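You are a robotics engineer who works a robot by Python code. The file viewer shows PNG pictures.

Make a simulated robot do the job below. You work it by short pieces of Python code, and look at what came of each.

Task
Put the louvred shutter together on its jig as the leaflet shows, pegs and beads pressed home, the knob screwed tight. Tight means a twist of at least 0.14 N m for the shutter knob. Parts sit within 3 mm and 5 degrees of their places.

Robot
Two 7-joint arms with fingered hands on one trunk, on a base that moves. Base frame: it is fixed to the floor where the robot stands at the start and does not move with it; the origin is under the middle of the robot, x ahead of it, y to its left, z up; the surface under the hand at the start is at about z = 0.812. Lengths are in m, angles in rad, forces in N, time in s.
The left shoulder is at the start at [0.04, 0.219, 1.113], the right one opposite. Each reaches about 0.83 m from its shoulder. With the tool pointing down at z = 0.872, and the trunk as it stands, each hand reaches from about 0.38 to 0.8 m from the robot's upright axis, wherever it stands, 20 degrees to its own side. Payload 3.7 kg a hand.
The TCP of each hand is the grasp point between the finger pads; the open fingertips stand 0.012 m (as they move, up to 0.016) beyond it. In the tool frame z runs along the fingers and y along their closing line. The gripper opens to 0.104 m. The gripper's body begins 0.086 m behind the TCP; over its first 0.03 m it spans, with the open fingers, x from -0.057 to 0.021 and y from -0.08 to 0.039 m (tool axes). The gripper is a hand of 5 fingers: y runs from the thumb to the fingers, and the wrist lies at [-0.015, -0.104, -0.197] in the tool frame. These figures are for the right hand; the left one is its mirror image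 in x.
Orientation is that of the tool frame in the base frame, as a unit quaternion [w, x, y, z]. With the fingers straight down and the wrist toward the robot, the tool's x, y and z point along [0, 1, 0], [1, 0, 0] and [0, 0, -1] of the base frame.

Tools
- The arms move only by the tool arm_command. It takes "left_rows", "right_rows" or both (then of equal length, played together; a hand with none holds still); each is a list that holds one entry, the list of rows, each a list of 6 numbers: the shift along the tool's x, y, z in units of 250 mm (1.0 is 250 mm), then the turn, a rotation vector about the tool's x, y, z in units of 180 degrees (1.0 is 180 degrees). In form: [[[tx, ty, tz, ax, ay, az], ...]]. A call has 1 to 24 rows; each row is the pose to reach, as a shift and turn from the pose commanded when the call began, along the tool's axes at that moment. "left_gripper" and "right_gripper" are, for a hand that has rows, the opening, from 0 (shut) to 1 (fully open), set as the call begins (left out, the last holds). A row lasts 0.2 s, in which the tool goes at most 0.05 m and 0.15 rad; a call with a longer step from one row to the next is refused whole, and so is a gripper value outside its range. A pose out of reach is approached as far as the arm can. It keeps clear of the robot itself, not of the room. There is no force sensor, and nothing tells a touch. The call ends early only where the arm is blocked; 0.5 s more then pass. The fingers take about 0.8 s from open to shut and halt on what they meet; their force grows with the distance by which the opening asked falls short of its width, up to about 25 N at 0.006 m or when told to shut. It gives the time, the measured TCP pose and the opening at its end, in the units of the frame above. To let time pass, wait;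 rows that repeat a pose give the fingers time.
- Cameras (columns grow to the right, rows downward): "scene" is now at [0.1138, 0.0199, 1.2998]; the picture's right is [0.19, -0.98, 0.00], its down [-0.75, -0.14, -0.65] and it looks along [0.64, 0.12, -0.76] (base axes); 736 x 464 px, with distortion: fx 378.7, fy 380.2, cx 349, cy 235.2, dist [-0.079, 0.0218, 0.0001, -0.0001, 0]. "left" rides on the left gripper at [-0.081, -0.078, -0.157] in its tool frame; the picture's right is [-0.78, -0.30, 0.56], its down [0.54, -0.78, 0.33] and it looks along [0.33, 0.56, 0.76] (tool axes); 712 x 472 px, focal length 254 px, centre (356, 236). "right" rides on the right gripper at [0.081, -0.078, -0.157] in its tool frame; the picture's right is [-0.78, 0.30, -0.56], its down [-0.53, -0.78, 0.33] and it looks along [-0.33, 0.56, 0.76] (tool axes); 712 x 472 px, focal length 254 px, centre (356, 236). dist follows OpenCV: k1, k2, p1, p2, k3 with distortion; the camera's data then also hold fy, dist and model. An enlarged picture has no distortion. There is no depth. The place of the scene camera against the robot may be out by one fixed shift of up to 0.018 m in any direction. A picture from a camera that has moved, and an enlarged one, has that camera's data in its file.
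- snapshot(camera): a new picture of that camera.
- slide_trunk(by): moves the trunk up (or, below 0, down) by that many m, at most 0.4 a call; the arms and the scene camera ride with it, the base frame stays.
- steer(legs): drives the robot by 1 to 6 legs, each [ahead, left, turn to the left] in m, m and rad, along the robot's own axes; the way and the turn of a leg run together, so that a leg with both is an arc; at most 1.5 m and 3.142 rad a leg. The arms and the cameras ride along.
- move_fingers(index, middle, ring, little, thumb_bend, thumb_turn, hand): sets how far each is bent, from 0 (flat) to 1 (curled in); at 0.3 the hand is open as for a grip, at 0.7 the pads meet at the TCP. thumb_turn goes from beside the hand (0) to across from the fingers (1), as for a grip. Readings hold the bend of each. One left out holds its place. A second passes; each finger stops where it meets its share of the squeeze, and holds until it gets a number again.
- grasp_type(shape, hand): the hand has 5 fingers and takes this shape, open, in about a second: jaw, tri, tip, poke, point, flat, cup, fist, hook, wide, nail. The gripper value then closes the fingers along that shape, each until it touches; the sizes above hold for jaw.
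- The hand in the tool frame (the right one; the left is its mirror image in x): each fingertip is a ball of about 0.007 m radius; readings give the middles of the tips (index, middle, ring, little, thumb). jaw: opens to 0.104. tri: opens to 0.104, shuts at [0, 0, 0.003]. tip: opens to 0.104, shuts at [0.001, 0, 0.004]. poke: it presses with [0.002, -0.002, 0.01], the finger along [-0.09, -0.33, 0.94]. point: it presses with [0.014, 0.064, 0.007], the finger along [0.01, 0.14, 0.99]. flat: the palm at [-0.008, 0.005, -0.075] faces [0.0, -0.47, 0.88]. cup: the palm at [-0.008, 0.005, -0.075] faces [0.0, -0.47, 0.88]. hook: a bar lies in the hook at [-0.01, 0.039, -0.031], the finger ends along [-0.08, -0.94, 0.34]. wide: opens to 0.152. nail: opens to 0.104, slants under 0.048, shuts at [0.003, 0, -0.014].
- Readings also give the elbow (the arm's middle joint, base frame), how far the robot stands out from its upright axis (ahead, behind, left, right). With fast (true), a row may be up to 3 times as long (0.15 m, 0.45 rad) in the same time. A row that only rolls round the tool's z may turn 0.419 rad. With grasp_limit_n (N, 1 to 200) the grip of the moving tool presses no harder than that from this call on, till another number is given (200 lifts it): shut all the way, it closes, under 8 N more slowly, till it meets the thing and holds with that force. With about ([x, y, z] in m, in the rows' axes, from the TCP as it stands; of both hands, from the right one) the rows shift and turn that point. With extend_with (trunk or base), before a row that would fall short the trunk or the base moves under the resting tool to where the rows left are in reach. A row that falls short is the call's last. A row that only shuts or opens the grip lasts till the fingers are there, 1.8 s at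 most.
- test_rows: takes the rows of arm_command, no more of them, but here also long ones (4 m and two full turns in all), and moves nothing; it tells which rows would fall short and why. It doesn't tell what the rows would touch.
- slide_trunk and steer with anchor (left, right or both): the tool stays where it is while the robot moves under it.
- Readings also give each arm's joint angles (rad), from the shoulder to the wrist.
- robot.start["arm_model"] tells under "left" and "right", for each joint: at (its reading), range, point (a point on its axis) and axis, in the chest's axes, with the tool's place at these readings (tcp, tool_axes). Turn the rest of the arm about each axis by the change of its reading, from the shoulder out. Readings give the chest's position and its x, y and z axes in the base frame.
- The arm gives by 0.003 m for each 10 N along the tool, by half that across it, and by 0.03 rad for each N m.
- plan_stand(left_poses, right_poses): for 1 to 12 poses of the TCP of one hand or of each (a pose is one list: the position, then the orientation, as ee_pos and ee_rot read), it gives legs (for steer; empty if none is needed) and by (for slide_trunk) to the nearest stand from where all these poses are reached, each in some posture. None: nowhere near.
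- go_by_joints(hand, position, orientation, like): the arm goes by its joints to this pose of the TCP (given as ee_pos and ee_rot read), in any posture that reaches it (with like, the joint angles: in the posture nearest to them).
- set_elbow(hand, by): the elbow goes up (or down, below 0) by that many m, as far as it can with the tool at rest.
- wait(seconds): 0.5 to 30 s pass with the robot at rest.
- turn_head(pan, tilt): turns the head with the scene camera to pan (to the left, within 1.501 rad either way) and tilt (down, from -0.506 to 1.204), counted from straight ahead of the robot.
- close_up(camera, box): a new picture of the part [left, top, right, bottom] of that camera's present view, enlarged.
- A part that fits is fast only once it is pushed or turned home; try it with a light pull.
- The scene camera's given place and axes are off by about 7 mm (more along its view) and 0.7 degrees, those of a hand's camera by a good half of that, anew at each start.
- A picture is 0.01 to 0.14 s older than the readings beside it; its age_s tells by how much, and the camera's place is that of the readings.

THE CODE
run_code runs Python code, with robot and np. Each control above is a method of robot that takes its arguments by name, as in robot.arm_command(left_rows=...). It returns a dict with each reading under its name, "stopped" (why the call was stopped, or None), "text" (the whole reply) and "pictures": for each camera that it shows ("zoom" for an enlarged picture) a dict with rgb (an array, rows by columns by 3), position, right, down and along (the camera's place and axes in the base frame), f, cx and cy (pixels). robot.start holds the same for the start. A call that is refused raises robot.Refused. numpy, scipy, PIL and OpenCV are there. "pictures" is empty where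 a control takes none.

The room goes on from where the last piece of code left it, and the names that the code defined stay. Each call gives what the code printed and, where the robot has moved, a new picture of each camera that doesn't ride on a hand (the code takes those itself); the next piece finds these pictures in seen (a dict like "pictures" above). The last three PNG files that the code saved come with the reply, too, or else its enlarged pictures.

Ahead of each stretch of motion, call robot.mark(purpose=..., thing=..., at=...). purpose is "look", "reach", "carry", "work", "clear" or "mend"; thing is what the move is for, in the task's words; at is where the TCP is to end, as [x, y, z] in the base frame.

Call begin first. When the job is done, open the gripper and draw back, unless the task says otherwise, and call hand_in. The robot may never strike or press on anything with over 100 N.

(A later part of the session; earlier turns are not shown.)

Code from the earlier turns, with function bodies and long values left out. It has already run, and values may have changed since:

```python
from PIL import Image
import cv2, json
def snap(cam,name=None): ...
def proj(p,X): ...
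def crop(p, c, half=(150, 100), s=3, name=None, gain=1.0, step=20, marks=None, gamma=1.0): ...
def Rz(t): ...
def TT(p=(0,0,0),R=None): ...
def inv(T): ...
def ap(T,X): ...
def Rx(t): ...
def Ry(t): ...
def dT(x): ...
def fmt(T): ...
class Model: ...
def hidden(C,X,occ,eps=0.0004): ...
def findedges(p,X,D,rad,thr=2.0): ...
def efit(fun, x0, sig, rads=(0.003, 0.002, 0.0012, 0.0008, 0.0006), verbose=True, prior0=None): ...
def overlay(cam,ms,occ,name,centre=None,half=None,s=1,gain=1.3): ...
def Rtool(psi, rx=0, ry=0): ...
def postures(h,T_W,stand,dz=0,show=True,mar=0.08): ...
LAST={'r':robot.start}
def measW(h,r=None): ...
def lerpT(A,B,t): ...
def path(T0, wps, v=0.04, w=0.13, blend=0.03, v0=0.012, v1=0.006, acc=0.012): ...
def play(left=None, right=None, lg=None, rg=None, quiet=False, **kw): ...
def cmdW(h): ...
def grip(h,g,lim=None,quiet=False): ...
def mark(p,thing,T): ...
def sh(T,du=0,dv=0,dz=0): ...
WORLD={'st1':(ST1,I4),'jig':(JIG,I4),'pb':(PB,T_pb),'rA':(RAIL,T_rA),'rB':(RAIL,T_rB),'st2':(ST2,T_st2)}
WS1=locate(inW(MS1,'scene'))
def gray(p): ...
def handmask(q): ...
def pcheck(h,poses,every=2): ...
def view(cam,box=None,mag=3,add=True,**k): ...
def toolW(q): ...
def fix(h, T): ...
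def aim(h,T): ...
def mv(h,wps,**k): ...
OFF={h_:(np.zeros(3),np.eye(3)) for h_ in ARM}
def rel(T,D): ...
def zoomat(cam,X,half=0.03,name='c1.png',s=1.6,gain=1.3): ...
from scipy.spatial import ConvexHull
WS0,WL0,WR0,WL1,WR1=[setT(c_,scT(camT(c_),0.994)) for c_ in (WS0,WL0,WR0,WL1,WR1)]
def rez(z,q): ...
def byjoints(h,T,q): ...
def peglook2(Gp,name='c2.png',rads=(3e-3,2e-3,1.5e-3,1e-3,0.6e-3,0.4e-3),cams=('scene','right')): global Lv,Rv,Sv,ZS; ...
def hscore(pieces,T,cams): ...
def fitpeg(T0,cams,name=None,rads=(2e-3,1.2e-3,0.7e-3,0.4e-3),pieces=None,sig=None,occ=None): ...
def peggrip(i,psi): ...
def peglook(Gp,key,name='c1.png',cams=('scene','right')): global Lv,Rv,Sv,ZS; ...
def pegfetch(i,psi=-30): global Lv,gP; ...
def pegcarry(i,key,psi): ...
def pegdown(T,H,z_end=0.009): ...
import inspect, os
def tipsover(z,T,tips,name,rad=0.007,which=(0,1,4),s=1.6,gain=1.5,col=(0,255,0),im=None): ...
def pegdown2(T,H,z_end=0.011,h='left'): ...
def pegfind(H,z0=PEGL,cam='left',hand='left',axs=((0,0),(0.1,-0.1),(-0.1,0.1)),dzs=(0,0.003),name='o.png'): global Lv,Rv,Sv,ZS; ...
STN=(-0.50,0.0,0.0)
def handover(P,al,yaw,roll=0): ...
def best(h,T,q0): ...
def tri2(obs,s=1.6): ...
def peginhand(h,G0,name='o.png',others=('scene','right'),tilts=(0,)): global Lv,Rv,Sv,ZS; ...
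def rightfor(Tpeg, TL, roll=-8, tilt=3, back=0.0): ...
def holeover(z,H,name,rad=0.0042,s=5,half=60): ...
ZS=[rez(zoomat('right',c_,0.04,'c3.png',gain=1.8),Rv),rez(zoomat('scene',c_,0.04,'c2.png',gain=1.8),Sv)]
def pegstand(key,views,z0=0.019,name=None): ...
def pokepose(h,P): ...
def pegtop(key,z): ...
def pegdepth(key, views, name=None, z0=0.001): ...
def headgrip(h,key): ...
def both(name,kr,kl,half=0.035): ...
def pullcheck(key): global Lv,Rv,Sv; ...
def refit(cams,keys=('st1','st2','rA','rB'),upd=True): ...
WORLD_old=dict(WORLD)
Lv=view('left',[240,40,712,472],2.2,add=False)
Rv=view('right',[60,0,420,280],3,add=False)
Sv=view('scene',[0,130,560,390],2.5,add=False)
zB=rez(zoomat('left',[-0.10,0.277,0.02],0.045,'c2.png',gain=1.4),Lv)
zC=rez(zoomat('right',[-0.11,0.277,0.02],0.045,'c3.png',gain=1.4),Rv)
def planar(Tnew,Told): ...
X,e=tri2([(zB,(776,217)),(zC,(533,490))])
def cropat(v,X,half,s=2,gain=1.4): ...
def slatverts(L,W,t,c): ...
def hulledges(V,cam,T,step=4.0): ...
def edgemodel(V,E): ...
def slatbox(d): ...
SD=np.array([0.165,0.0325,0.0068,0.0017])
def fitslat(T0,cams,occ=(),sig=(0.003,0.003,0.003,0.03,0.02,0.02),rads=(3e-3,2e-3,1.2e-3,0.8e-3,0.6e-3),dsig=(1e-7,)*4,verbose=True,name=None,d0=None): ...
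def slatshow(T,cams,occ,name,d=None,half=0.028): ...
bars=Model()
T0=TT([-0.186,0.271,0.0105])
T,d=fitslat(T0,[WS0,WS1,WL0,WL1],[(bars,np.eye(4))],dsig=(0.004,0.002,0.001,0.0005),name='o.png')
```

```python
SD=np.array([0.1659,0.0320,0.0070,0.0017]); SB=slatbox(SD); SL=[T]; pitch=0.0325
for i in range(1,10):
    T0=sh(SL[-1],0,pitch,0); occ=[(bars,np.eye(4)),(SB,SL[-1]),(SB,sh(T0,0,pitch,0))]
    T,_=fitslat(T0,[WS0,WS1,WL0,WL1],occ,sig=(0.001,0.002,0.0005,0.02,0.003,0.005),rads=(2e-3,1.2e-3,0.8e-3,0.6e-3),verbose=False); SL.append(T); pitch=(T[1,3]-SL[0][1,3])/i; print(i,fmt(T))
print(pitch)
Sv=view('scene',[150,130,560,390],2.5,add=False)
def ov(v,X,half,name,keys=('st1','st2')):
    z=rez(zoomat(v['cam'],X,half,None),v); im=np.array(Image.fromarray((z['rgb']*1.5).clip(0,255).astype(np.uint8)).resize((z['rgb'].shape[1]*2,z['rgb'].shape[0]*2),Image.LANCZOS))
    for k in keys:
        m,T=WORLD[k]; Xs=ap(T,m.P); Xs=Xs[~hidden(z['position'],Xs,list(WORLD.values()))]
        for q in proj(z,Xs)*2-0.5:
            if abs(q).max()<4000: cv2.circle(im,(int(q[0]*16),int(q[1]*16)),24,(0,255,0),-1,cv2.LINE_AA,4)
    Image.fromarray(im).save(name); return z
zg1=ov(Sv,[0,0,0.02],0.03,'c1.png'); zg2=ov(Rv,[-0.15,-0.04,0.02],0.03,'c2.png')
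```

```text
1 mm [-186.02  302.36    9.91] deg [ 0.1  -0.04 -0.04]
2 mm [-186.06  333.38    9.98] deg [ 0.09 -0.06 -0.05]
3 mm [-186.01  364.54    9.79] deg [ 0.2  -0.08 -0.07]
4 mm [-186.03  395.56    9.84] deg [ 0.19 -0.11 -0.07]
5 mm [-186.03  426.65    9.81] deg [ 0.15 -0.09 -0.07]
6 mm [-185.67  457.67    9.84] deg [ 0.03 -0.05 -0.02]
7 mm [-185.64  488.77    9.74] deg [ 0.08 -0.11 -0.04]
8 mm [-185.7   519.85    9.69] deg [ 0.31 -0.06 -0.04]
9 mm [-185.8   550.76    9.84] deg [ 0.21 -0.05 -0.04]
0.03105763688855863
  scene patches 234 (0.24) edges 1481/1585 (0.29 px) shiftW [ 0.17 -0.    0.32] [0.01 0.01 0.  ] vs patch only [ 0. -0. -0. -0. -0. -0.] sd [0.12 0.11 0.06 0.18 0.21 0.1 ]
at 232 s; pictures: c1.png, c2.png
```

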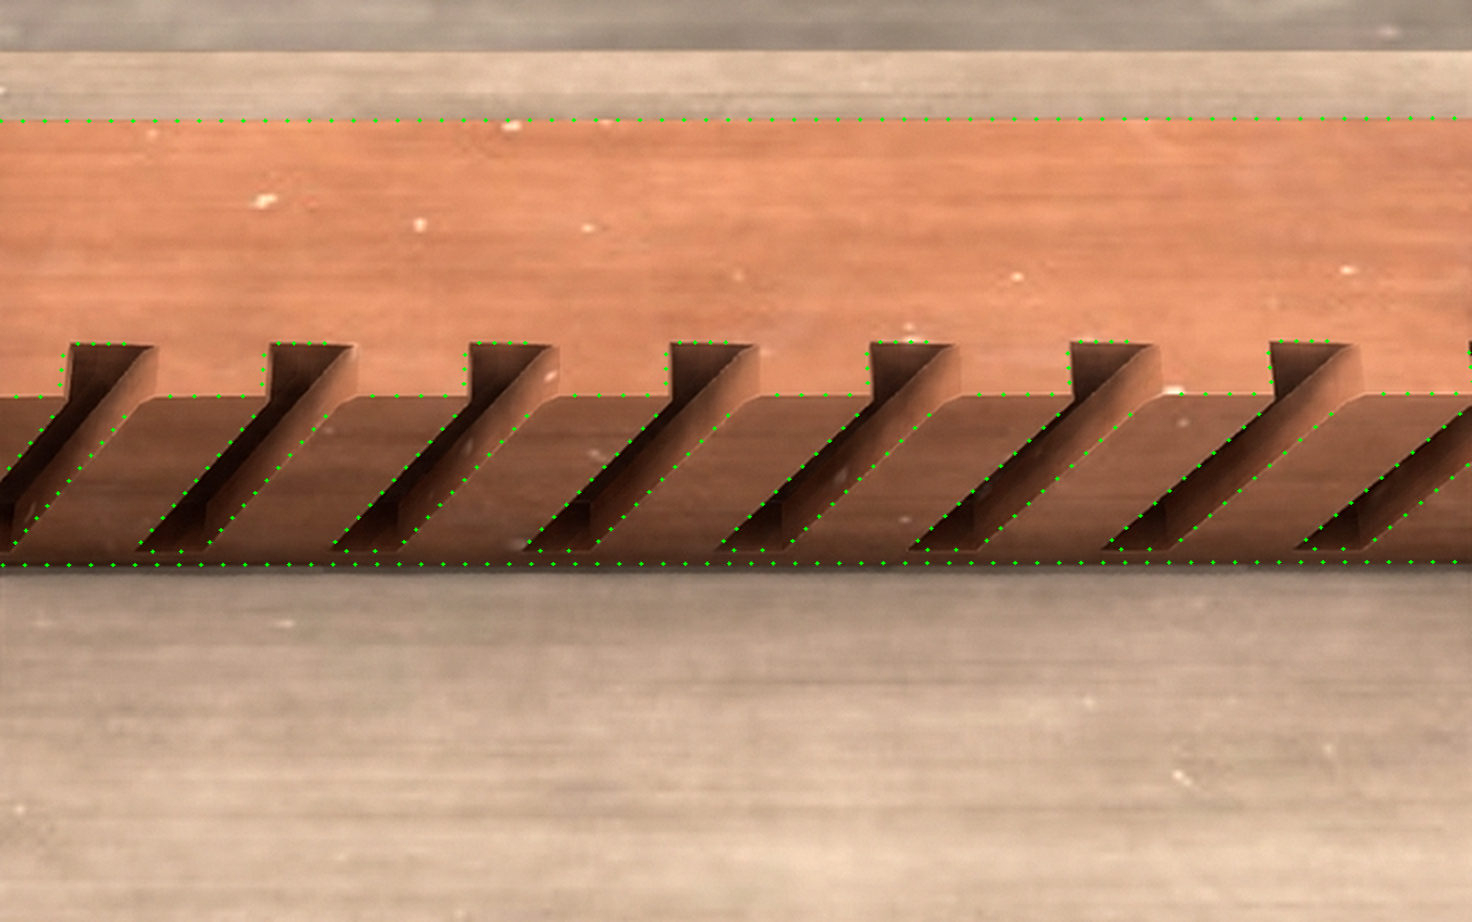

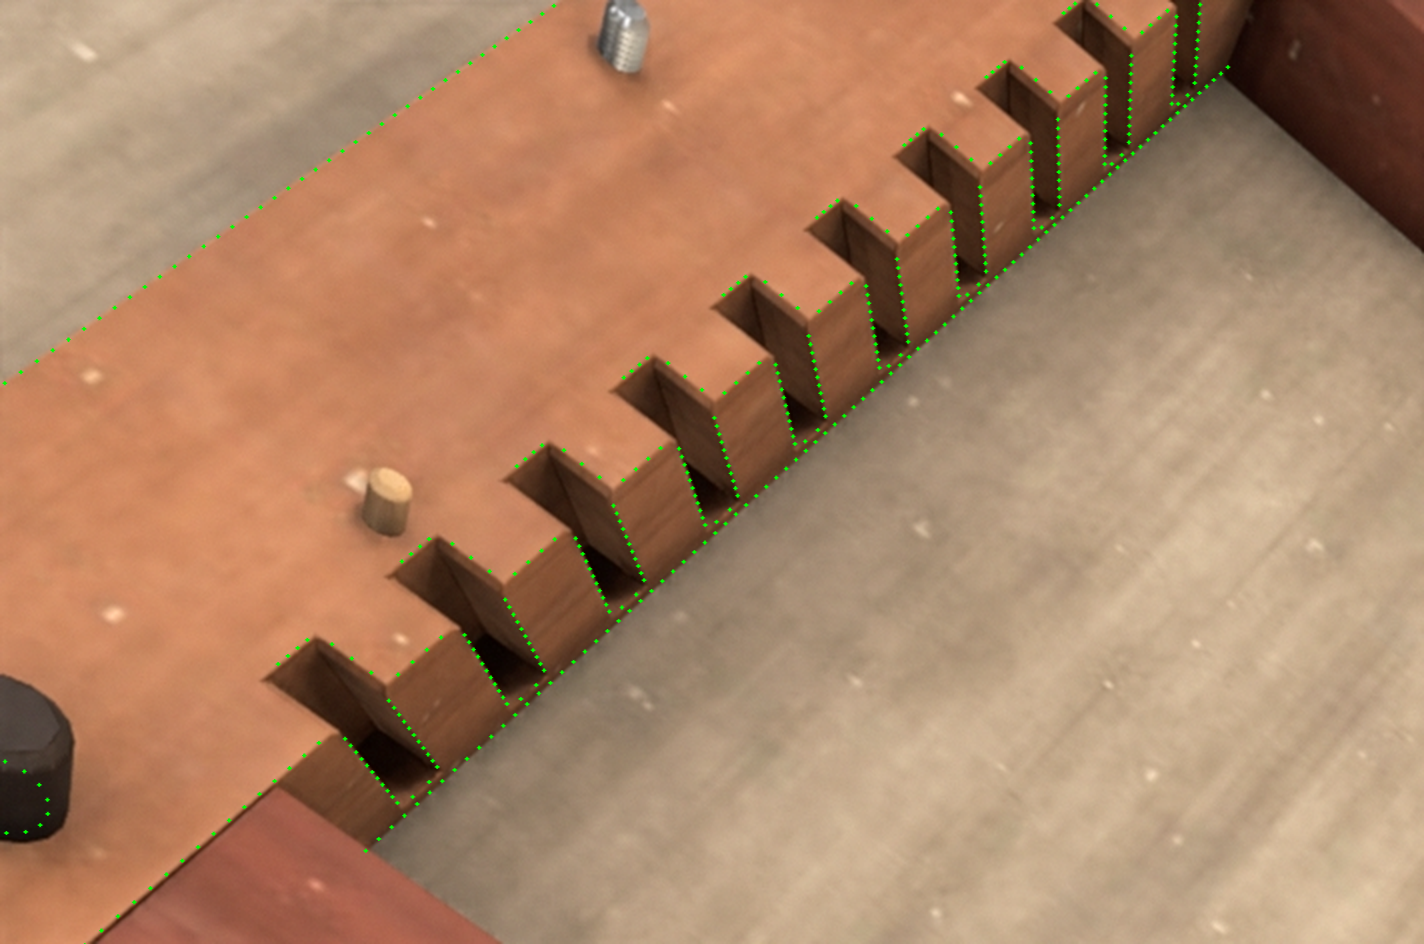

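```python
def grooves(key):
    m,T=WORLD[key]; o=[]
    for s in m.segs:
        d=s[1]-s[0]
        if abs(d[1])>0.01 and abs(d[2])>0.015 and abs(d[0])<1e-6:
            A,B=ap(T,s); o.append((A+(B-A)*(0.0175-A[2])/(B[2]-A[2]),np.degrees(np.arctan(-(B[1]-A[1])/(B[2]-A[2])))))
    o.sort(key=lambda t:-t[0][1]); return o
g1,g2=grooves('st1'),grooves('st2'); print(len(g1),len(g2)); print([(a*1000).round(2) for a,b in g1[:4]],[round(b,2) for a,b in g1[:4]]); print([(a*1000).round(2) for a,b in g2[:4]],[round(b,2) for a,b in g2[:4]])
print([ (ap(WORLD['st1'][1],s)*1000).round(1) for s in WORLD['st1'][0].segs[:14]])
```

```text
20 20
[array([ -0.76, 125.93,  17.5 ]), array([ -0.73, 116.49,  17.5 ]), array([-0.69, 99.43, 17.5 ]), array([-0.67, 89.98, 17.5 ])] [np.float64(34.81), np.float64(34.94), np.float64(34.81), np.float64(34.94)]
[array([-151.17,  125.27,   17.5 ]), array([-151.16,  115.82,   17.5 ]), array([-151.14,   98.78,   17.5 ]), array([-151.13,   89.34,   17.5 ])] [np.float64(34.76), np.float64(34.89), np.float64(34.76), np.float64(34.89)]
[array([[   0.1, -197.7,    0.7],
       [  50.5, -197.5,    0.9]]), array([[  -0.1, -197.7,   34.7],
       [  50.3, -197.6,   34.9]]), array([[ -0.9, 199.7,   0.8],
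       [ 49.5, 199.9,   0.9]]), array([[ -1. , 199.7,  34.8],
       [ 49.4, 199.8,  34.9]]), array([[   0.1, -197.7,    0.7],
       [  -0.9,  199.7,    0.8]]), array([[  50.5, -197.5,    0.9],
       [  49.5,  199.9,    0.9]]), array([[  50.3, -197.6,   34.9],
       [  49.4,  199.8,   34.9]]), array([[   0.1, -197.7,    0.7],
       [  -0.1, -197.7,   34.7]]), array([[ -0.9, 199.7,   0.8],
       [ -1. , 199.7,  34.8]]), array([[  50.5, -197.5,    0.9],
       [  50.3, -197.6,   34.9]]), array([[ 49.5, 199.9,   0.9],
       [ 49.4, 199.8,  34.9]]), array([[ -0.8, 156.8,  11.5],
       [ -0.9, 192.1,  11.5]]), array([[ -0.9, 192.1,  11.5],
       [ -0.9, 192.1,  24.1]]), array([[ -0.9, 192.1,  24.1],
       [ -0.9, 156.8,  24.1]])]
at 232 s; pictures: none, as the robot has not moved
```

```python
def grooves(key):
    m,T=WORLD[key]; s=(np.abs(m.D[:,1])>0.3)&(np.abs(m.D[:,2])>0.6); X=ap(T,m.P[s]); D=m.D[s]@T[:3,:3].T
    Y=X+D*((0.0175-X[:,2])/D[:,2])[:,None]; Y=Y[np.argsort(-Y[:,1])]; cl=np.split(Y,np.where(np.abs(np.diff(Y[:,1]))>0.003)[0]+1); w=np.array([c.mean(0) for c in cl])
    return (w[0::2]+w[1::2])/2,(w[0::2,1]-w[1::2,1])
def homes():
    (a,wa),(b,wb)=grooves('st1'),grooves('st2'); o=[]
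    for k in range(10):
        x=a[k]-b[k]; x[2]=0; yaw=np.arctan2(x[1],x[0]); o.append(TT((a[k]+b[k])/2,Rz(yaw)@Rx(np.radians(34.9))))
    return o,wa
HOME,wa=homes(); print(wa*1000*np.cos(np.radians(35)))
for k in (0,5,9): print(k,fmt(HOME[k]),HOME[k][:3,2])
print([(ap(WORLD[k][1],np.array(WORLD[k][0].boxes[0]))*1000).round(1) for k in ('st1','st2','rA','rB')])
def slattool(Ts,depth=0.009,tilt=0):
    # left tool on a slat: the fingertip balls' middles 'depth' under the top edge
    return Ts@TT([0,0,SD[1]/2-depth],Rtool(-90))@TT([0,0,0],Rx(np.radians(tilt)))@TT([0,0,-0.003])
print(fmt(slattool(HOME[5])), fmt(TT([0,0,0],Rtool(-90,35))), fmt(slattool(SL[0])))
for i in (0,4,9): print('pick',i); o=postures('left',slattool(SL[i]),STN)
for k in (0,5,9): print('put',k); o=postures('left',slattool(HOME[k]),STN)
```

```text
[7.6246 7.6246 7.6246 7.6246 7.6246 7.6246 7.6246 7.6246 7.6246 7.6246]
0 mm [-75.95 118.91  17.5 ] deg [34.9   0.08  0.24] [ 0.0025 -0.5721  0.8202]
5 mm [-75.72 -11.58  17.5 ] deg [34.9   0.07  0.21] [ 0.0022 -0.5721  0.8202]
9 mm [ -75.54 -115.97   17.5 ] deg [34.9   0.06  0.19] [ 0.002  -0.5721  0.8202]
[array([[   0.1, -194.7,    0.7],
       [  48.7,  196.9,   34.4]]), array([[-200.4, -195. ,    0.2],
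       [-151.3,  196.6,   33.5]]), array([[-150.8, -194.8,    0.4],
       [  -0.9, -144.9,   33.7]]), array([[  -0.7,  195.8,    0.3],
       [-150.5,  145.8,   33.9]])]
mm [-75.7 -17.3  25.7] deg [-145.1    -0.28    0.09] mm [0. 0. 0.] deg [-145.   -0.    0.] mm [-186.04  271.23   20.03] deg [-179.93    0.04   -0.04]
pick 0
   J6+ sw 40 .. 150 (12) best 60 [ 0.07  1.   -0.    2.09 -1.48  1.58  2.13] elbow [-0.43  0.48  0.13]
   J6- sw 40 .. 130 (10) best 60 [ 0.07  1.   -0.    2.09  1.66 -1.58 -1.01] elbow [-0.43  0.48  0.13]
pick 4
   J6+ sw 50 .. 170 (13) best 110 [-0.07  1.69 -0.31  1.79 -0.83  1.14  1.47] elbow [-0.44  0.53  0.33]
   J6- sw 50 .. 130 (9) best 90 [-0.42  1.42  0.27  1.79  2.05 -1.37 -1.5 ] elbow [-0.46  0.53  0.26]
pick 9
   J6+ sw 70 .. 180 (12) best 130 [-0.66  1.83 -0.01  1.17 -0.48  1.41  0.91] elbow [-0.4   0.52  0.35]
   J6- sw 70 .. 130 (7) best 100 [ 0.69  1.51 -0.92  1.17  2.22 -1.6  -2.  ] elbow [-0.43  0.53  0.28]
put 0
   J6+ sw 60 .. 140 (9) best 130 [ 1.98  0.31 -2.31  1.74 -1.19  0.92  2.72] elbow [-0.18  0.3   0.41]
   J6- sw 60 .. 140 (9) best 100 [ 1.61  0.49 -1.8   1.74  1.59 -1.32 -0.33] elbow [-0.17  0.35  0.31]
put 5
   J6+ sw 50 .. 150 (11) best 140 [ 1.99 -0.1  -2.32  1.46 -0.92  0.88  2.74] elbow [-0.17  0.17  0.42]
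   J6- sw 50 .. 150 (11) best 90 [ 1.48  0.12 -1.63  1.46  1.5  -1.45 -0.22] elbow [-0.15  0.24  0.27]
put 9
   J6+ sw 50 .. 120 (8) best 70 [ 1.31 -0.24 -1.37  1.07 -1.91  1.63  2.84] elbow [-0.17  0.12  0.23]
   J6- sw 50 .. 120 (8) best 80 [ 1.39 -0.23 -1.5   1.07  1.38 -1.54 -0.28] elbow [-0.16  0.13  0.25]
at 232 s; pictures: none, as the robot has not moved
```

```python
Tt=toolW(Lv); c_=ap(Tt,[0,0,-0.015])
zl=rez(zoomat('left',c_,0.05,'c1.png',gain=1.8),Lv); zs=rez(zoomat('scene',c_,0.06,'c2.png',gain=1.8),Sv); print(LAST['r']['left_fingertips'])
```

```text
[[-0.0096, 0.0115, 0.0039], [0.0089, 0.0048, 0.0025], [0.0255, -0.0062, -0.0649], [0.0365, -0.0064, -0.0694], [-0.0002, -0.0108, 0.0018]]
at 232 s; pictures: c1.png, c2.png
```

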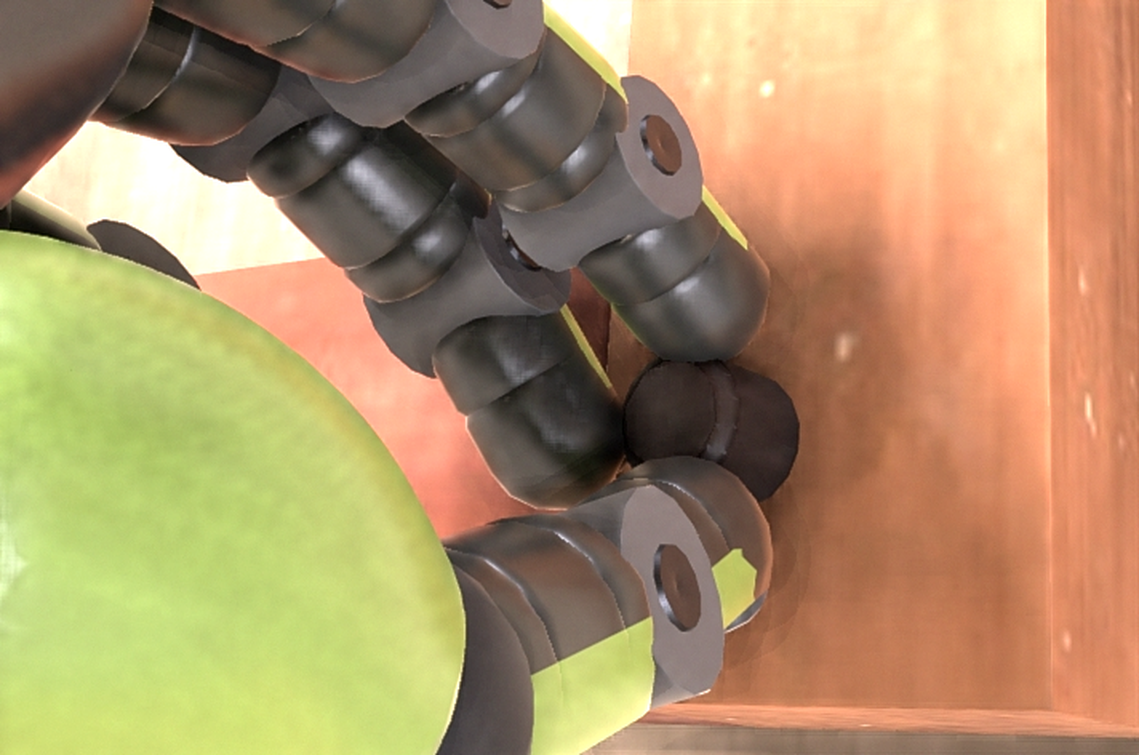

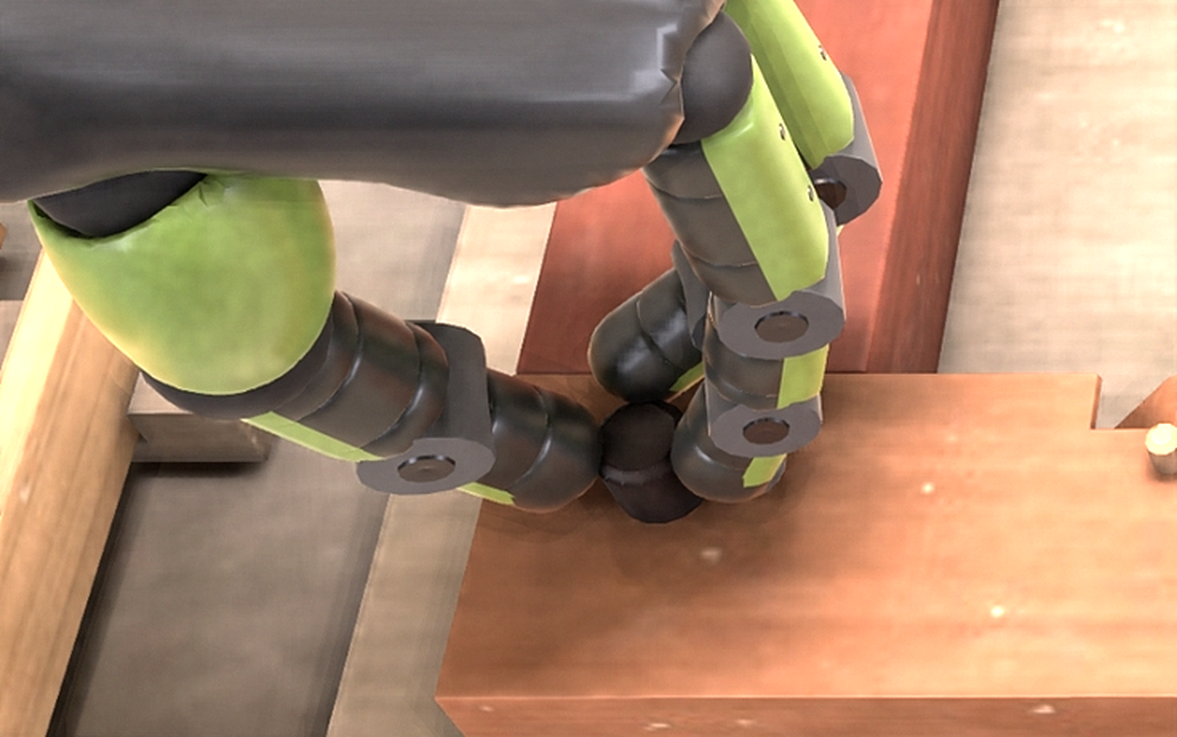

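```python
Ti=inv(Tt)
for n,obs in {'thumb ip face':[(zs,(426,467)),(zl,(680,587))],'index dip face':[(zs,(765,430)),(zl,(663,143))],'index pip':[(zs,(781,326)),(zl,(492,-22))],'thumb ball':[(zs,(545,455)),(zl,(690,548))],'index ball':[(zs,(728,450)),(zl,(700,295))],'mid ball':[(zs,(637,355)),(zl,(548,438))]}.items():
    X,e=tri2(obs); print(n,(ap(Ti,X)*1000).round(1),e)
```

```text
thumb ip face [ -7.4 -23.  -18.2] [np.float64(2.1), np.float64(3.5)]
index dip face [-16.3  17.4 -11.5] [np.float64(1.9), np.float64(2.7)]
index pip [-17.4  25.5 -34.8] [np.float64(1.8), np.float64(2.7)]
thumb ball [  1.5 -12.    2.2] [np.float64(1.5), np.float64(2.2)]
index ball [-7.4 10.5  3.7] [np.float64(1.8), np.float64(2.5)]
mid ball [10.4  3.5 -0.5] [np.float64(2.1), np.float64(3.1)]
at 232 s; pictures: none, as the robot has not moved
```

```python
DEP=0.0078; GO=0.14
def picktool(i): return slattool(TT(SL[i][:3,3]),DEP)@TT([0,0.0008,0])
CL=cmdW('left'); mark('clear','peg',sh(CL,0,0,0.02)); r=grip('left',GO,lim=12,quiet=True)
OFF['left']=(np.array([0.001,0.0005,0.0003]),np.eye(3)); gS=picktool(0); mark('reach','slat',gS)
p=path(CL,[(sh(CL,0,0,0.022),0.015),aim('left',sh(gS,0,-0.01,0.04)),(aim('left',sh(gS,0,0,0.024)),0.012)]); pcheck('left',p,3)
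r=play(left=p); print(r['left_fingertips'])
Lv=view('left',[240,0,712,472],2.2,add=False); print(rel(toolW(Lv),gS),rel(measW('left'),gS))
p_=snap('left'); Image.fromarray((p_['rgb']*1.3).clip(0,255).astype(np.uint8)).resize((1424,944)).save('l.png')
```

```text
0 [-0.166  0.172  0.059] D 0.272 e 0.0000 sw 85 [ 1.    1.27 -1.13  2.35  1.45 -0.96 -0.11] sw 30..140 elbow v max 0.518
3 [-0.176  0.22   0.066] D 0.298 e 0.0000 sw 88 [ 0.99  1.4  -1.1   2.26  1.81 -1.01 -0.65] sw 30..130 elbow v max 0.529
6 [-0.185  0.267  0.052] D 0.330 e 0.0000 sw 92 [ 0.95  1.48 -1.11  2.13  2.01 -1.11 -1.08] sw 40..130 elbow v max 0.532
7 [-0.185  0.271  0.046] D 0.333 e 0.0001 sw 93 [ 0.94  1.48 -1.12  2.12  2.01 -1.1  -1.11] sw 40..160 elbow v max 0.532
["left joints allow a turn about the tool's z of: [2.793, -1.047]"]
t 235.1 stopped None out [0.622, 0.374, 0.601, 0.499] chest z 1.1134
  left W [-186.   273.1   45.1] err [-0.9  2.2 -0.5] [-0.01 -0.01 -0.15] grip 0.0151 q [ 0.92  1.49 -1.09  2.13  2.01 -1.1  -1.1 ] elb [-0.42  0.53  0.28]
[[-0.0087, 0.0152, 0.0048], [0.0087, 0.014, 0.0037], [0.0248, -0.0066, -0.0559], [0.0381, -0.0087, -0.0629], [-0.0004, -0.0152, 0.0021]]
  left patches 226 (0.44) edges 614/725 (0.28 px) shiftW [-2.05  0.3  -0.01] [ 0.04 -0.11 -0.03] vs patch only [-0.  0. -0. -0.  0. -0.] sd [0.06 0.04 0.06 0.09 0.16 0.09]
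off mm [-1.7   2.15 24.31] deg [-0.03 -0.11 -0.05] off mm [ 0.07  2.66 23.84] deg [-0.01 -0.01 -0.15]
at 235 s; pictures: scene, l.png
```

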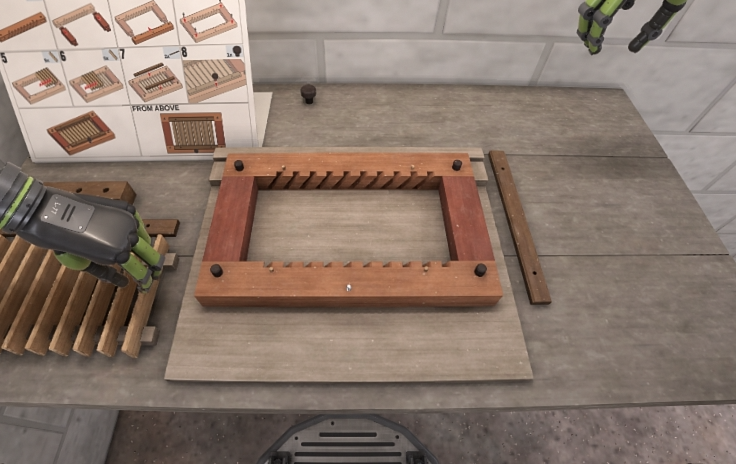

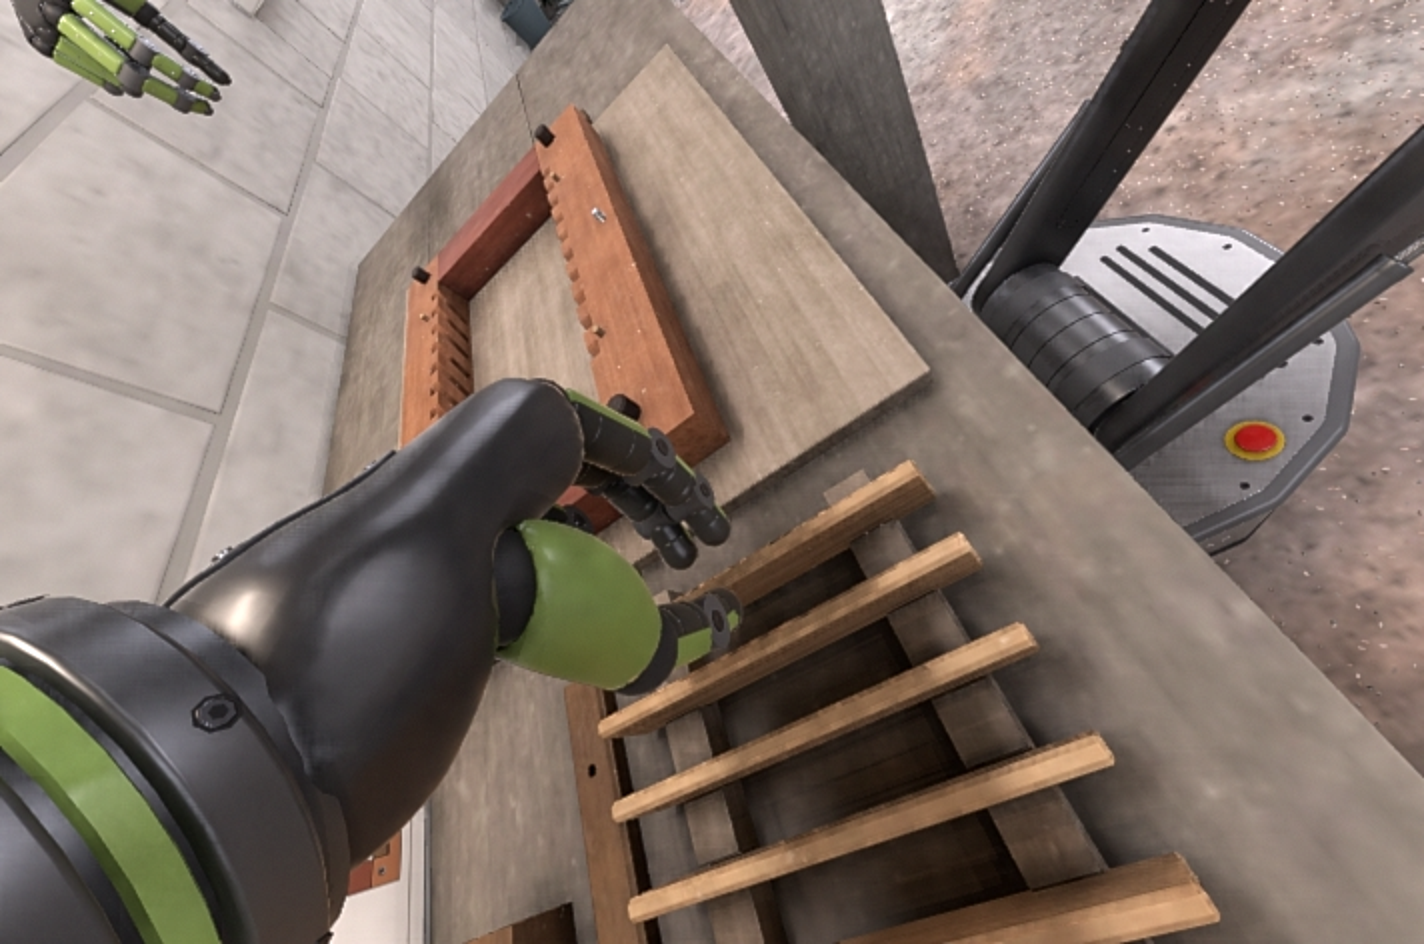

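```python
def slatedges():
    m=Model(); L,W,t,c=SD; V=slatverts(*SD)
    for s in (1,-1): m.seg([-L/2,s*t/2,W/2-c],[L/2,s*t/2,W/2-c],st=0.005)
    for e in (1,-1):
        m.seg([e*L/2,-t/2+c,W/2],[e*L/2,t/2-c,W/2],st=0.0008,mar=0.0003)
        for s in (1,-1): m.seg([e*L/2,s*t/2,-W/2+c],[e*L/2,s*t/2,W/2-c],st=0.003)
    m.boxes=list(SB.boxes); return m.done()
SE=slatedges(); rk=Model(); rk.box([-0.2734,0.2485,-0.0118],[-0.0944,0.5964,0.0045],edges=False); WORLD['rack']=(rk.done(),np.eye(4))
for i in range(10): WORLD['s%d'%i]=(SE,SL[i])
def toolT(v): return toolW(v)@TT([0.0017,-0.0009,0]) if v['cam']=='left' else toolW(v)
Lv=view('left',[240,0,712,472],2.2,add=False); print(rel(toolT(Lv),gS)); fix('left',toolT(Lv))
r=mv('left',[(sh(gS,0,0,0.014),0.008),(gS,0.008)],quiet=True); print(r['left_fingertips'])
r=grip('left',0.0,lim=12); print(r['left_fingertips'])
Lv=view('left',[240,0,712,472],2.2,add=False); print(rel(toolT(Lv),gS))
z=zoomat('left',gS[:3,3],0.05,'c1.png',gain=1.6); z=zoomat('scene',gS[:3,3],0.06,'c2.png',gain=1.6)
```

```text
left patches 227 (0.44) edges 904/1042 (0.22 px) shiftW [-2.03  0.37  0.08] [ 0.04 -0.1  -0.03] vs patch only [-0.1  0.  -0.2 -0.1  0.2  0. ] sd [0.06 0.04 0.04 0.09 0.15 0.09]
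off mm [ 0.    3.14 24.38] deg [-0.03 -0.1  -0.05]
  offset [ 1.  -2.6 -0.1] [0.03 0.1  0.05]
[[-0.0087, 0.0152, 0.0048], [0.0087, 0.014, 0.0037], [0.0248, -0.0066, -0.0559], [0.0381, -0.0087, -0.0629], [-0.0004, -0.0152, 0.0021]]
["left joints allow a turn about the tool's z of: [2.793, -1.047]"]
t 237.2 stopped None out [0.622, 0.374, 0.6, 0.5] chest z 1.1134
  left W [-185.1  267.7   21.6] err [-0.1 -0.2  0.4] [-0.04 -0.12 -0.19] grip 0.0033 q [ 0.87  1.46 -1.12  2.12  1.96 -1.05 -1.12] elb [-0.41  0.53  0.27]
[[-0.008, 0.0084, 0.0037], [0.0087, 0.0068, 0.0041], [0.0254, -0.0069, -0.0575], [0.0365, -0.0083, -0.0631], [0.0004, -0.01, 0.0023]]
  left patches 188 (0.38) edges 806/926 (0.25 px) shiftW [-1.48 -1.33 -1.13] [ 0.09  0.1  -0.02] vs patch only [-0.1  0.1 -0.1 -0.   0.2 -0. ] sd [0.05 0.04 0.04 0.1  0.16 0.11]
off mm [ 1.6  -0.81 -0.71] deg [ 0.02 -0.1   0.03]
at 237 s; pictures: scene, c1.png, c2.png
```

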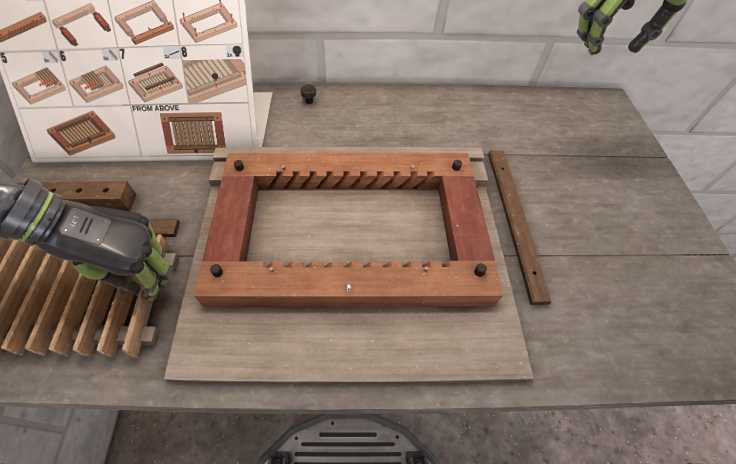

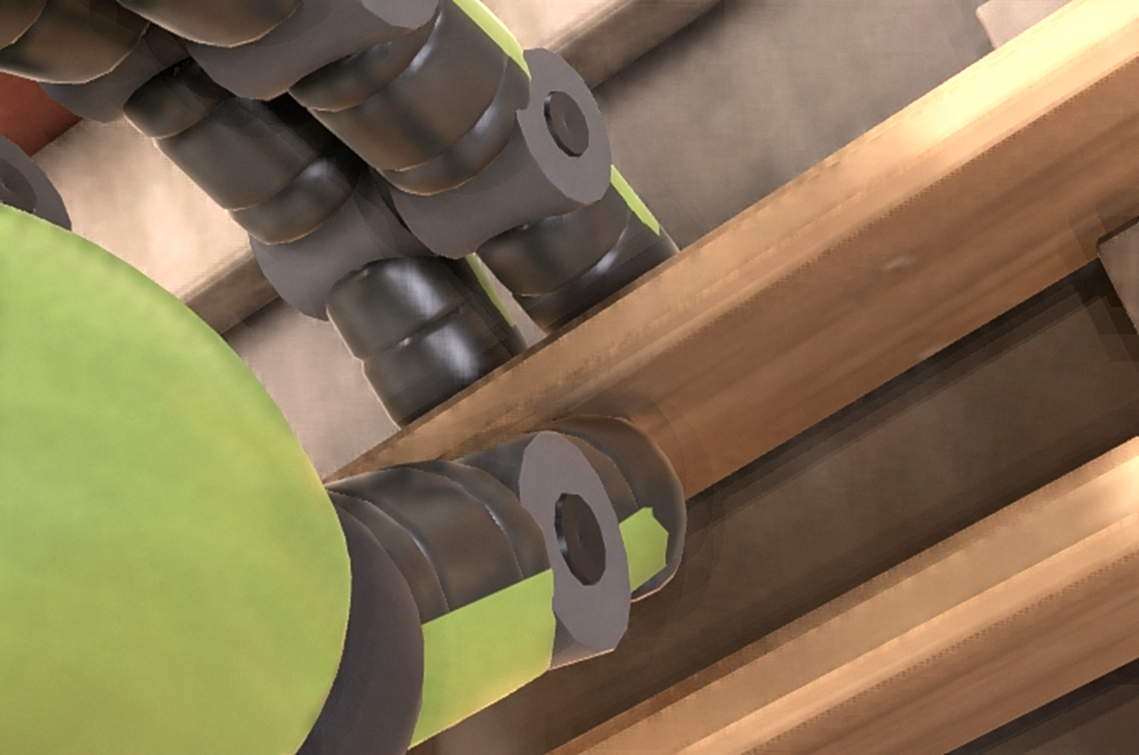

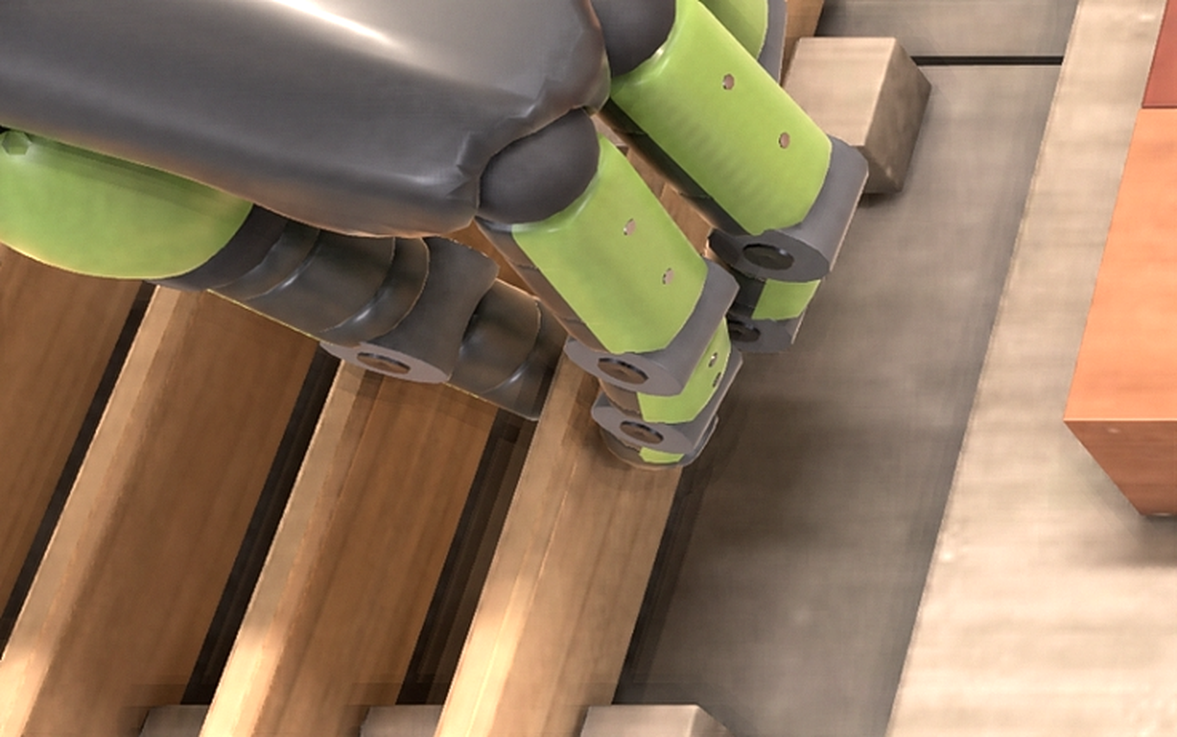

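```python
def along(T,s): return T@TT([0,0,s])
def slatcarry(i,k,Tt,S=0.043):
    global GS
    GS=inv(Tt)@SL[i]; WORLD.pop('s%d'%i,None); C=cmdW('left'); OFF['left']=OFFP[k] if k in OFFP else OFFP['any']
    tl=lambda T:aim('left',T@inv(GS)); hv=tl(along(HOME[k],S)); pre=tl(along(HOME[k],S+0.028))
    up=sh(C,0,0,0.068); mid=lerpT(up,pre,0.0)
    mark('carry','slat',HOME[k]@inv(GS))
    p=path(C,[(sh(C,0,0,0.022),0.014),(sh(up,0.004,-0.012,0),0.03),(pre,0.045),(hv,0.014)],v=0.045,w=0.14,acc=0.014)
    low=[(ap(T@GS,slatverts(*SD))) for T in p]; print('rows',len(p),'lowest over frame',min(V[:,2].min() for V in low[:-3] if V[:,1].min()<0.2))
    return play(left=p)
def slatlook(k,name='o.png',G0=None,scene=True):
    global Lv,Rv,Sv,ZS,GS
    G0=GS if G0 is None else G0
    Tg=measW('left')@G0; occ=[(SB,Tg)]
    Lv=view('left',[240,40,712,472],2.2,add=False,occ=occ,verbose=False); Rv=view('right',[60,0,420,280],3,add=False,occ=occ,verbose=False); Tt=toolW(Lv); Tg=Tt@G0
    ZS=[rez(zoomat('left',ap(Tg,[-0.055,0,0]),0.05,None),Lv),rez(zoomat('right',ap(Tg,[0.062,0,0]),0.03,None),Rv),rez(zoomat('right',ap(Tg,[-0.062,0,0]),0.03,None),Rv)]
    if scene: Sv=view('scene',[150,130,560,390],2.5,add=False,occ=occ,verbose=False); ZS.append(rez(zoomat('scene',Tg[:3,3],0.10,None),Sv))
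    for z in ZS: handmask(z)
    al=[v for kk,v in WORLD.items()]
    T,_=fitslat(Tg,ZS,al,sig=(0.002,0.002,0.002,0.06,0.03,0.03),name=name); GS=inv(Tt)@T; D=inv(HOME[k])@T
    print('vs home',fmt(D),'| lower corners',(ap(D,[[0.083,0,-0.016],[-0.083,0,-0.016]])*1000).round(1).tolist(),'| in hand',fmt(GS@TT([0,0,0],Rtool(-90))))
    return T
OFFP={'any':(np.zeros(3),np.eye(3))}
r=slatcarry(0,5,toolW(Lv)); print(r['left_fingertips']); Ts=slatlook(5)
```

```text
rows 13 lowest over frame 0.060804541068340004
["left joints allow a turn about the tool's z of: [1.047, -2.094]"]
t 240.9 stopped None out [0.623, 0.374, 0.277, 0.501] chest z 1.1112
  left W [-76.5 -41.9  58.7] err [-0.8  2.3 -1.2] [-0.17 -0.17 -0.03] grip 0.0025 q [ 1.43  0.04 -1.44  1.43  1.41 -1.63 -0.2 ] elb [-0.15  0.21  0.26]
[[-0.008, 0.0084, 0.0037], [0.0087, 0.0068, 0.0041], [0.0247, -0.0035, -0.0662], [0.0365, -0.0052, -0.0702], [-0.0005, -0.0102, 0.0032]]
 fit 36/86(1.35) 32/36(0.21) 43/49(0.25) 16/30(1.13) sd [0.09 0.05 0.14 3.51 3.5  1.13 0.   0.   0.   0.  ]
vs home mm [-2.1   0.46 41.33] deg [ 1.48 -0.8   1.53] | lower corners [[81.1, 3.1, 26.5], [-84.8, -1.3, 24.2]] | in hand mm [ 0.03 -2.16  9.85] deg [ 1.56  0.38 -1.52]
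at 241 s; pictures: scene, o.png
```

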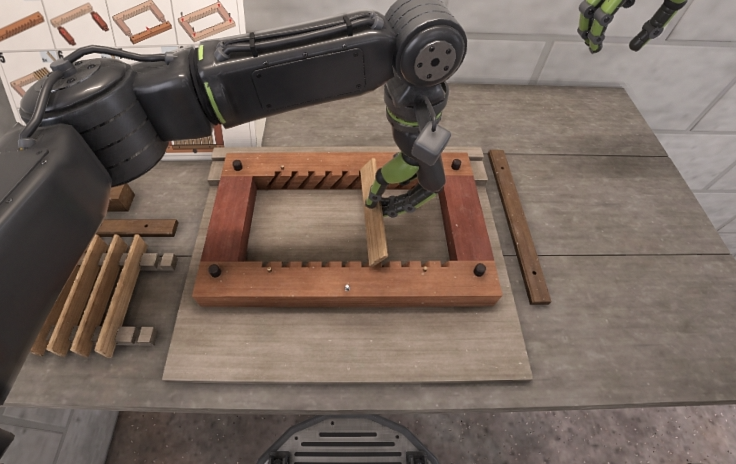

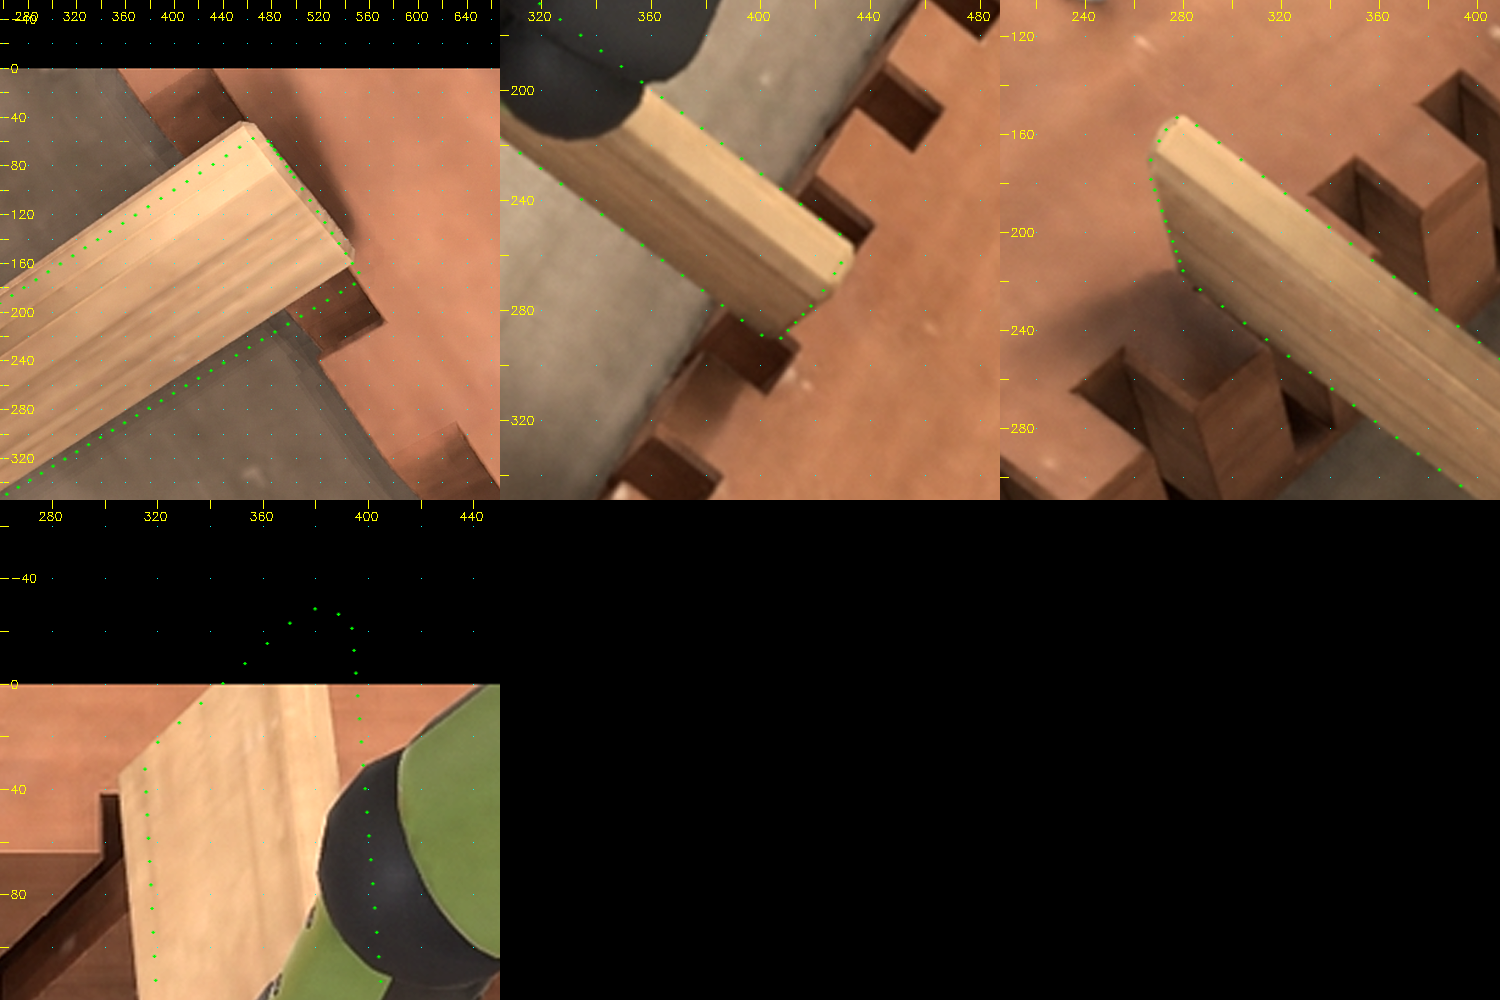

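```python
def slatscore(T,cams,occ):
    V=slatverts(*SD); s=0
    for c in cams:
        m=edgemodel(V,hulledges(V,c,T)); X=ap(T,m.P); D=m.D@T[:3,:3].T; ok,q,n,w=findedges(c,X,D,2.5); ok&=~hidden(c['position'],X,occ)
        d=np.abs(((proj(c,X)-q)*n).sum(1)); s+=(w*ok*np.exp(-0.5*(d/0.8)**2)).sum()
    return s
def slatlook(k,name='o.png',G0=None,fresh=True,yaws=(-5,-2.5,0,2.5,5),pitches=(0,)):
    global Lv,Rv,Sv,ZS,GS
    G0=GS if G0 is None else G0
    if fresh:
        Tg=measW('left')@G0; occ=[(SB,Tg)]
        Lv=view('left',[240,40,712,472],2.2,add=False,occ=occ,verbose=False); Rv=view('right',[60,0,420,280],3,add=False,occ=occ,verbose=False); Tg=toolW(Lv)@G0
        Sv=view('scene',[150,130,560,390],2.5,add=False,occ=occ,verbose=False)
        ZS=[rez(zoomat('left',ap(Tg,[-0.055,0,0]),0.055,None),Lv),rez(zoomat('right',ap(Tg,[0.062,0,0]),0.03,None),Rv),rez(zoomat('right',ap(Tg,[-0.062,0,0]),0.03,None),Rv)]+[rez(zoomat('scene',ap(Tg,[s*0.06,0,0]),0.06,None),Sv) for s in (1,-1)]
        for z in ZS: handmask(z)
    Tt=toolW(Lv); Tg=Tt@G0; al=list(WORLD.values()); cs=[]
    for yw in yaws:
        for pt in pitches:
            T,_=fitslat(Tg@TT([0,0,0],Rz(np.radians(yw))@Ry(np.radians(pt))),ZS,al,sig=(0.002,0.002,0.002,0.08,0.05,0.05),rads=(4e-3,2.5e-3,1.5e-3,0.8e-3),verbose=False); cs.append((slatscore(T,ZS,al),T))
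    print([round(c[0]) for c in cs])
    T,_=fitslat(max(cs,key=lambda c:c[0])[1],ZS,al,sig=(0.002,0.002,0.002,0.08,0.05,0.05),rads=(0.8e-3,0.6e-3)); GS=inv(Tt)@T; D=inv(HOME[k])@T
    if name:
        V=slatverts(*SD); ims=[]
        for c,s in zip(ZS,(-1,1,-1,1,-1)):
            X=ap(T,[s*0.075,0,-0.004]); hp=int(0.026*c['f']/((X-c['position'])@c['along'])); overlay(c,[(edgemodel(V,hulledges(V,c,T)),T)],al,'tmp.png',X,(hp,hp),200/hp,gain=1.3); ims.append(np.array(Image.open('tmp.png').resize((300,300))))
        Image.fromarray(np.hstack(ims)).save(name); os.remove('tmp.png')
    print('vs home',fmt(D),'| lower corners',(ap(D,[[0.083,0,-0.016],[-0.083,0,-0.016]])*1000).round(1).tolist(),'| in hand',fmt(GS@TT([0,0,0],Rtool(-90))))
    return T
Ts=slatlook(5)
```

```text
[51, 61, 260, 261, 111]
 fit 96/106(0.12) 38/40(0.21) 45/46(0.08) 37/49(0.34) 65/68(0.26) sd [0.08 0.04 0.06 2.15 1.1  0.66 0.   0.   0.   0.  ]
vs home mm [-1.62  0.56 40.96] deg [1.38 1.62 2.19] | lower corners [[80.8, 4.1, 22.7], [-85.0, -2.3, 27.3]] | in hand mm [ 0.51 -2.26 10.22] deg [ 1.46 -2.04 -2.18]
at 241 s; pictures: o.png
```

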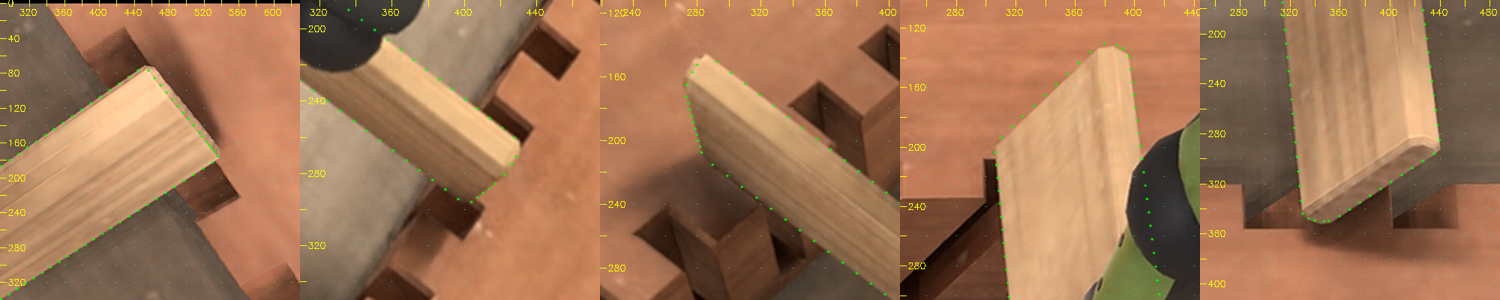

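```python
def slatmove(T,k,Ss,**kw):
    Gc=inv(T)@cmdW('left'); return play(left=[along(HOME[k],s)@Gc for s in Ss],**kw)
mark('carry','slat',HOME[5]@inv(GS))
r=slatmove(Ts,5,[0.0405,0.039]); Ts=slatlook(5,yaws=(0,))
```

```text
["left joints allow a turn about the tool's z of: [1.222, -2.094]"]
t 241.5 stopped None out [0.623, 0.374, 0.279, 0.501] chest z 1.1112
  left W [-75.2 -42.   58.5] err [-0.7  1.4  0.3] [ 0.12 -0.12 -0.27] grip 0.0017 q [ 1.42  0.06 -1.43  1.44  1.42 -1.62 -0.25] elb [-0.14  0.22  0.26]
[264]
 fit 104/104(0.09) 40/40(0.24) 43/46(0.13) 36/49(0.57) 63/67(0.28) sd [0.06 0.04 0.07 2.22 1.22 0.65 0.   0.   0.   0.  ]
vs home mm [-0.01  0.9  39.94] deg [ 0.72 -1.4   0.5 ] | lower corners [[83.4, 1.8, 26.0], [-82.6, 0.4, 21.9]] | in hand mm [ 0.57 -2.41 10.39] deg [ 2.07 -0.53 -2.68]
at 242 s; pictures: scene, o.png
```

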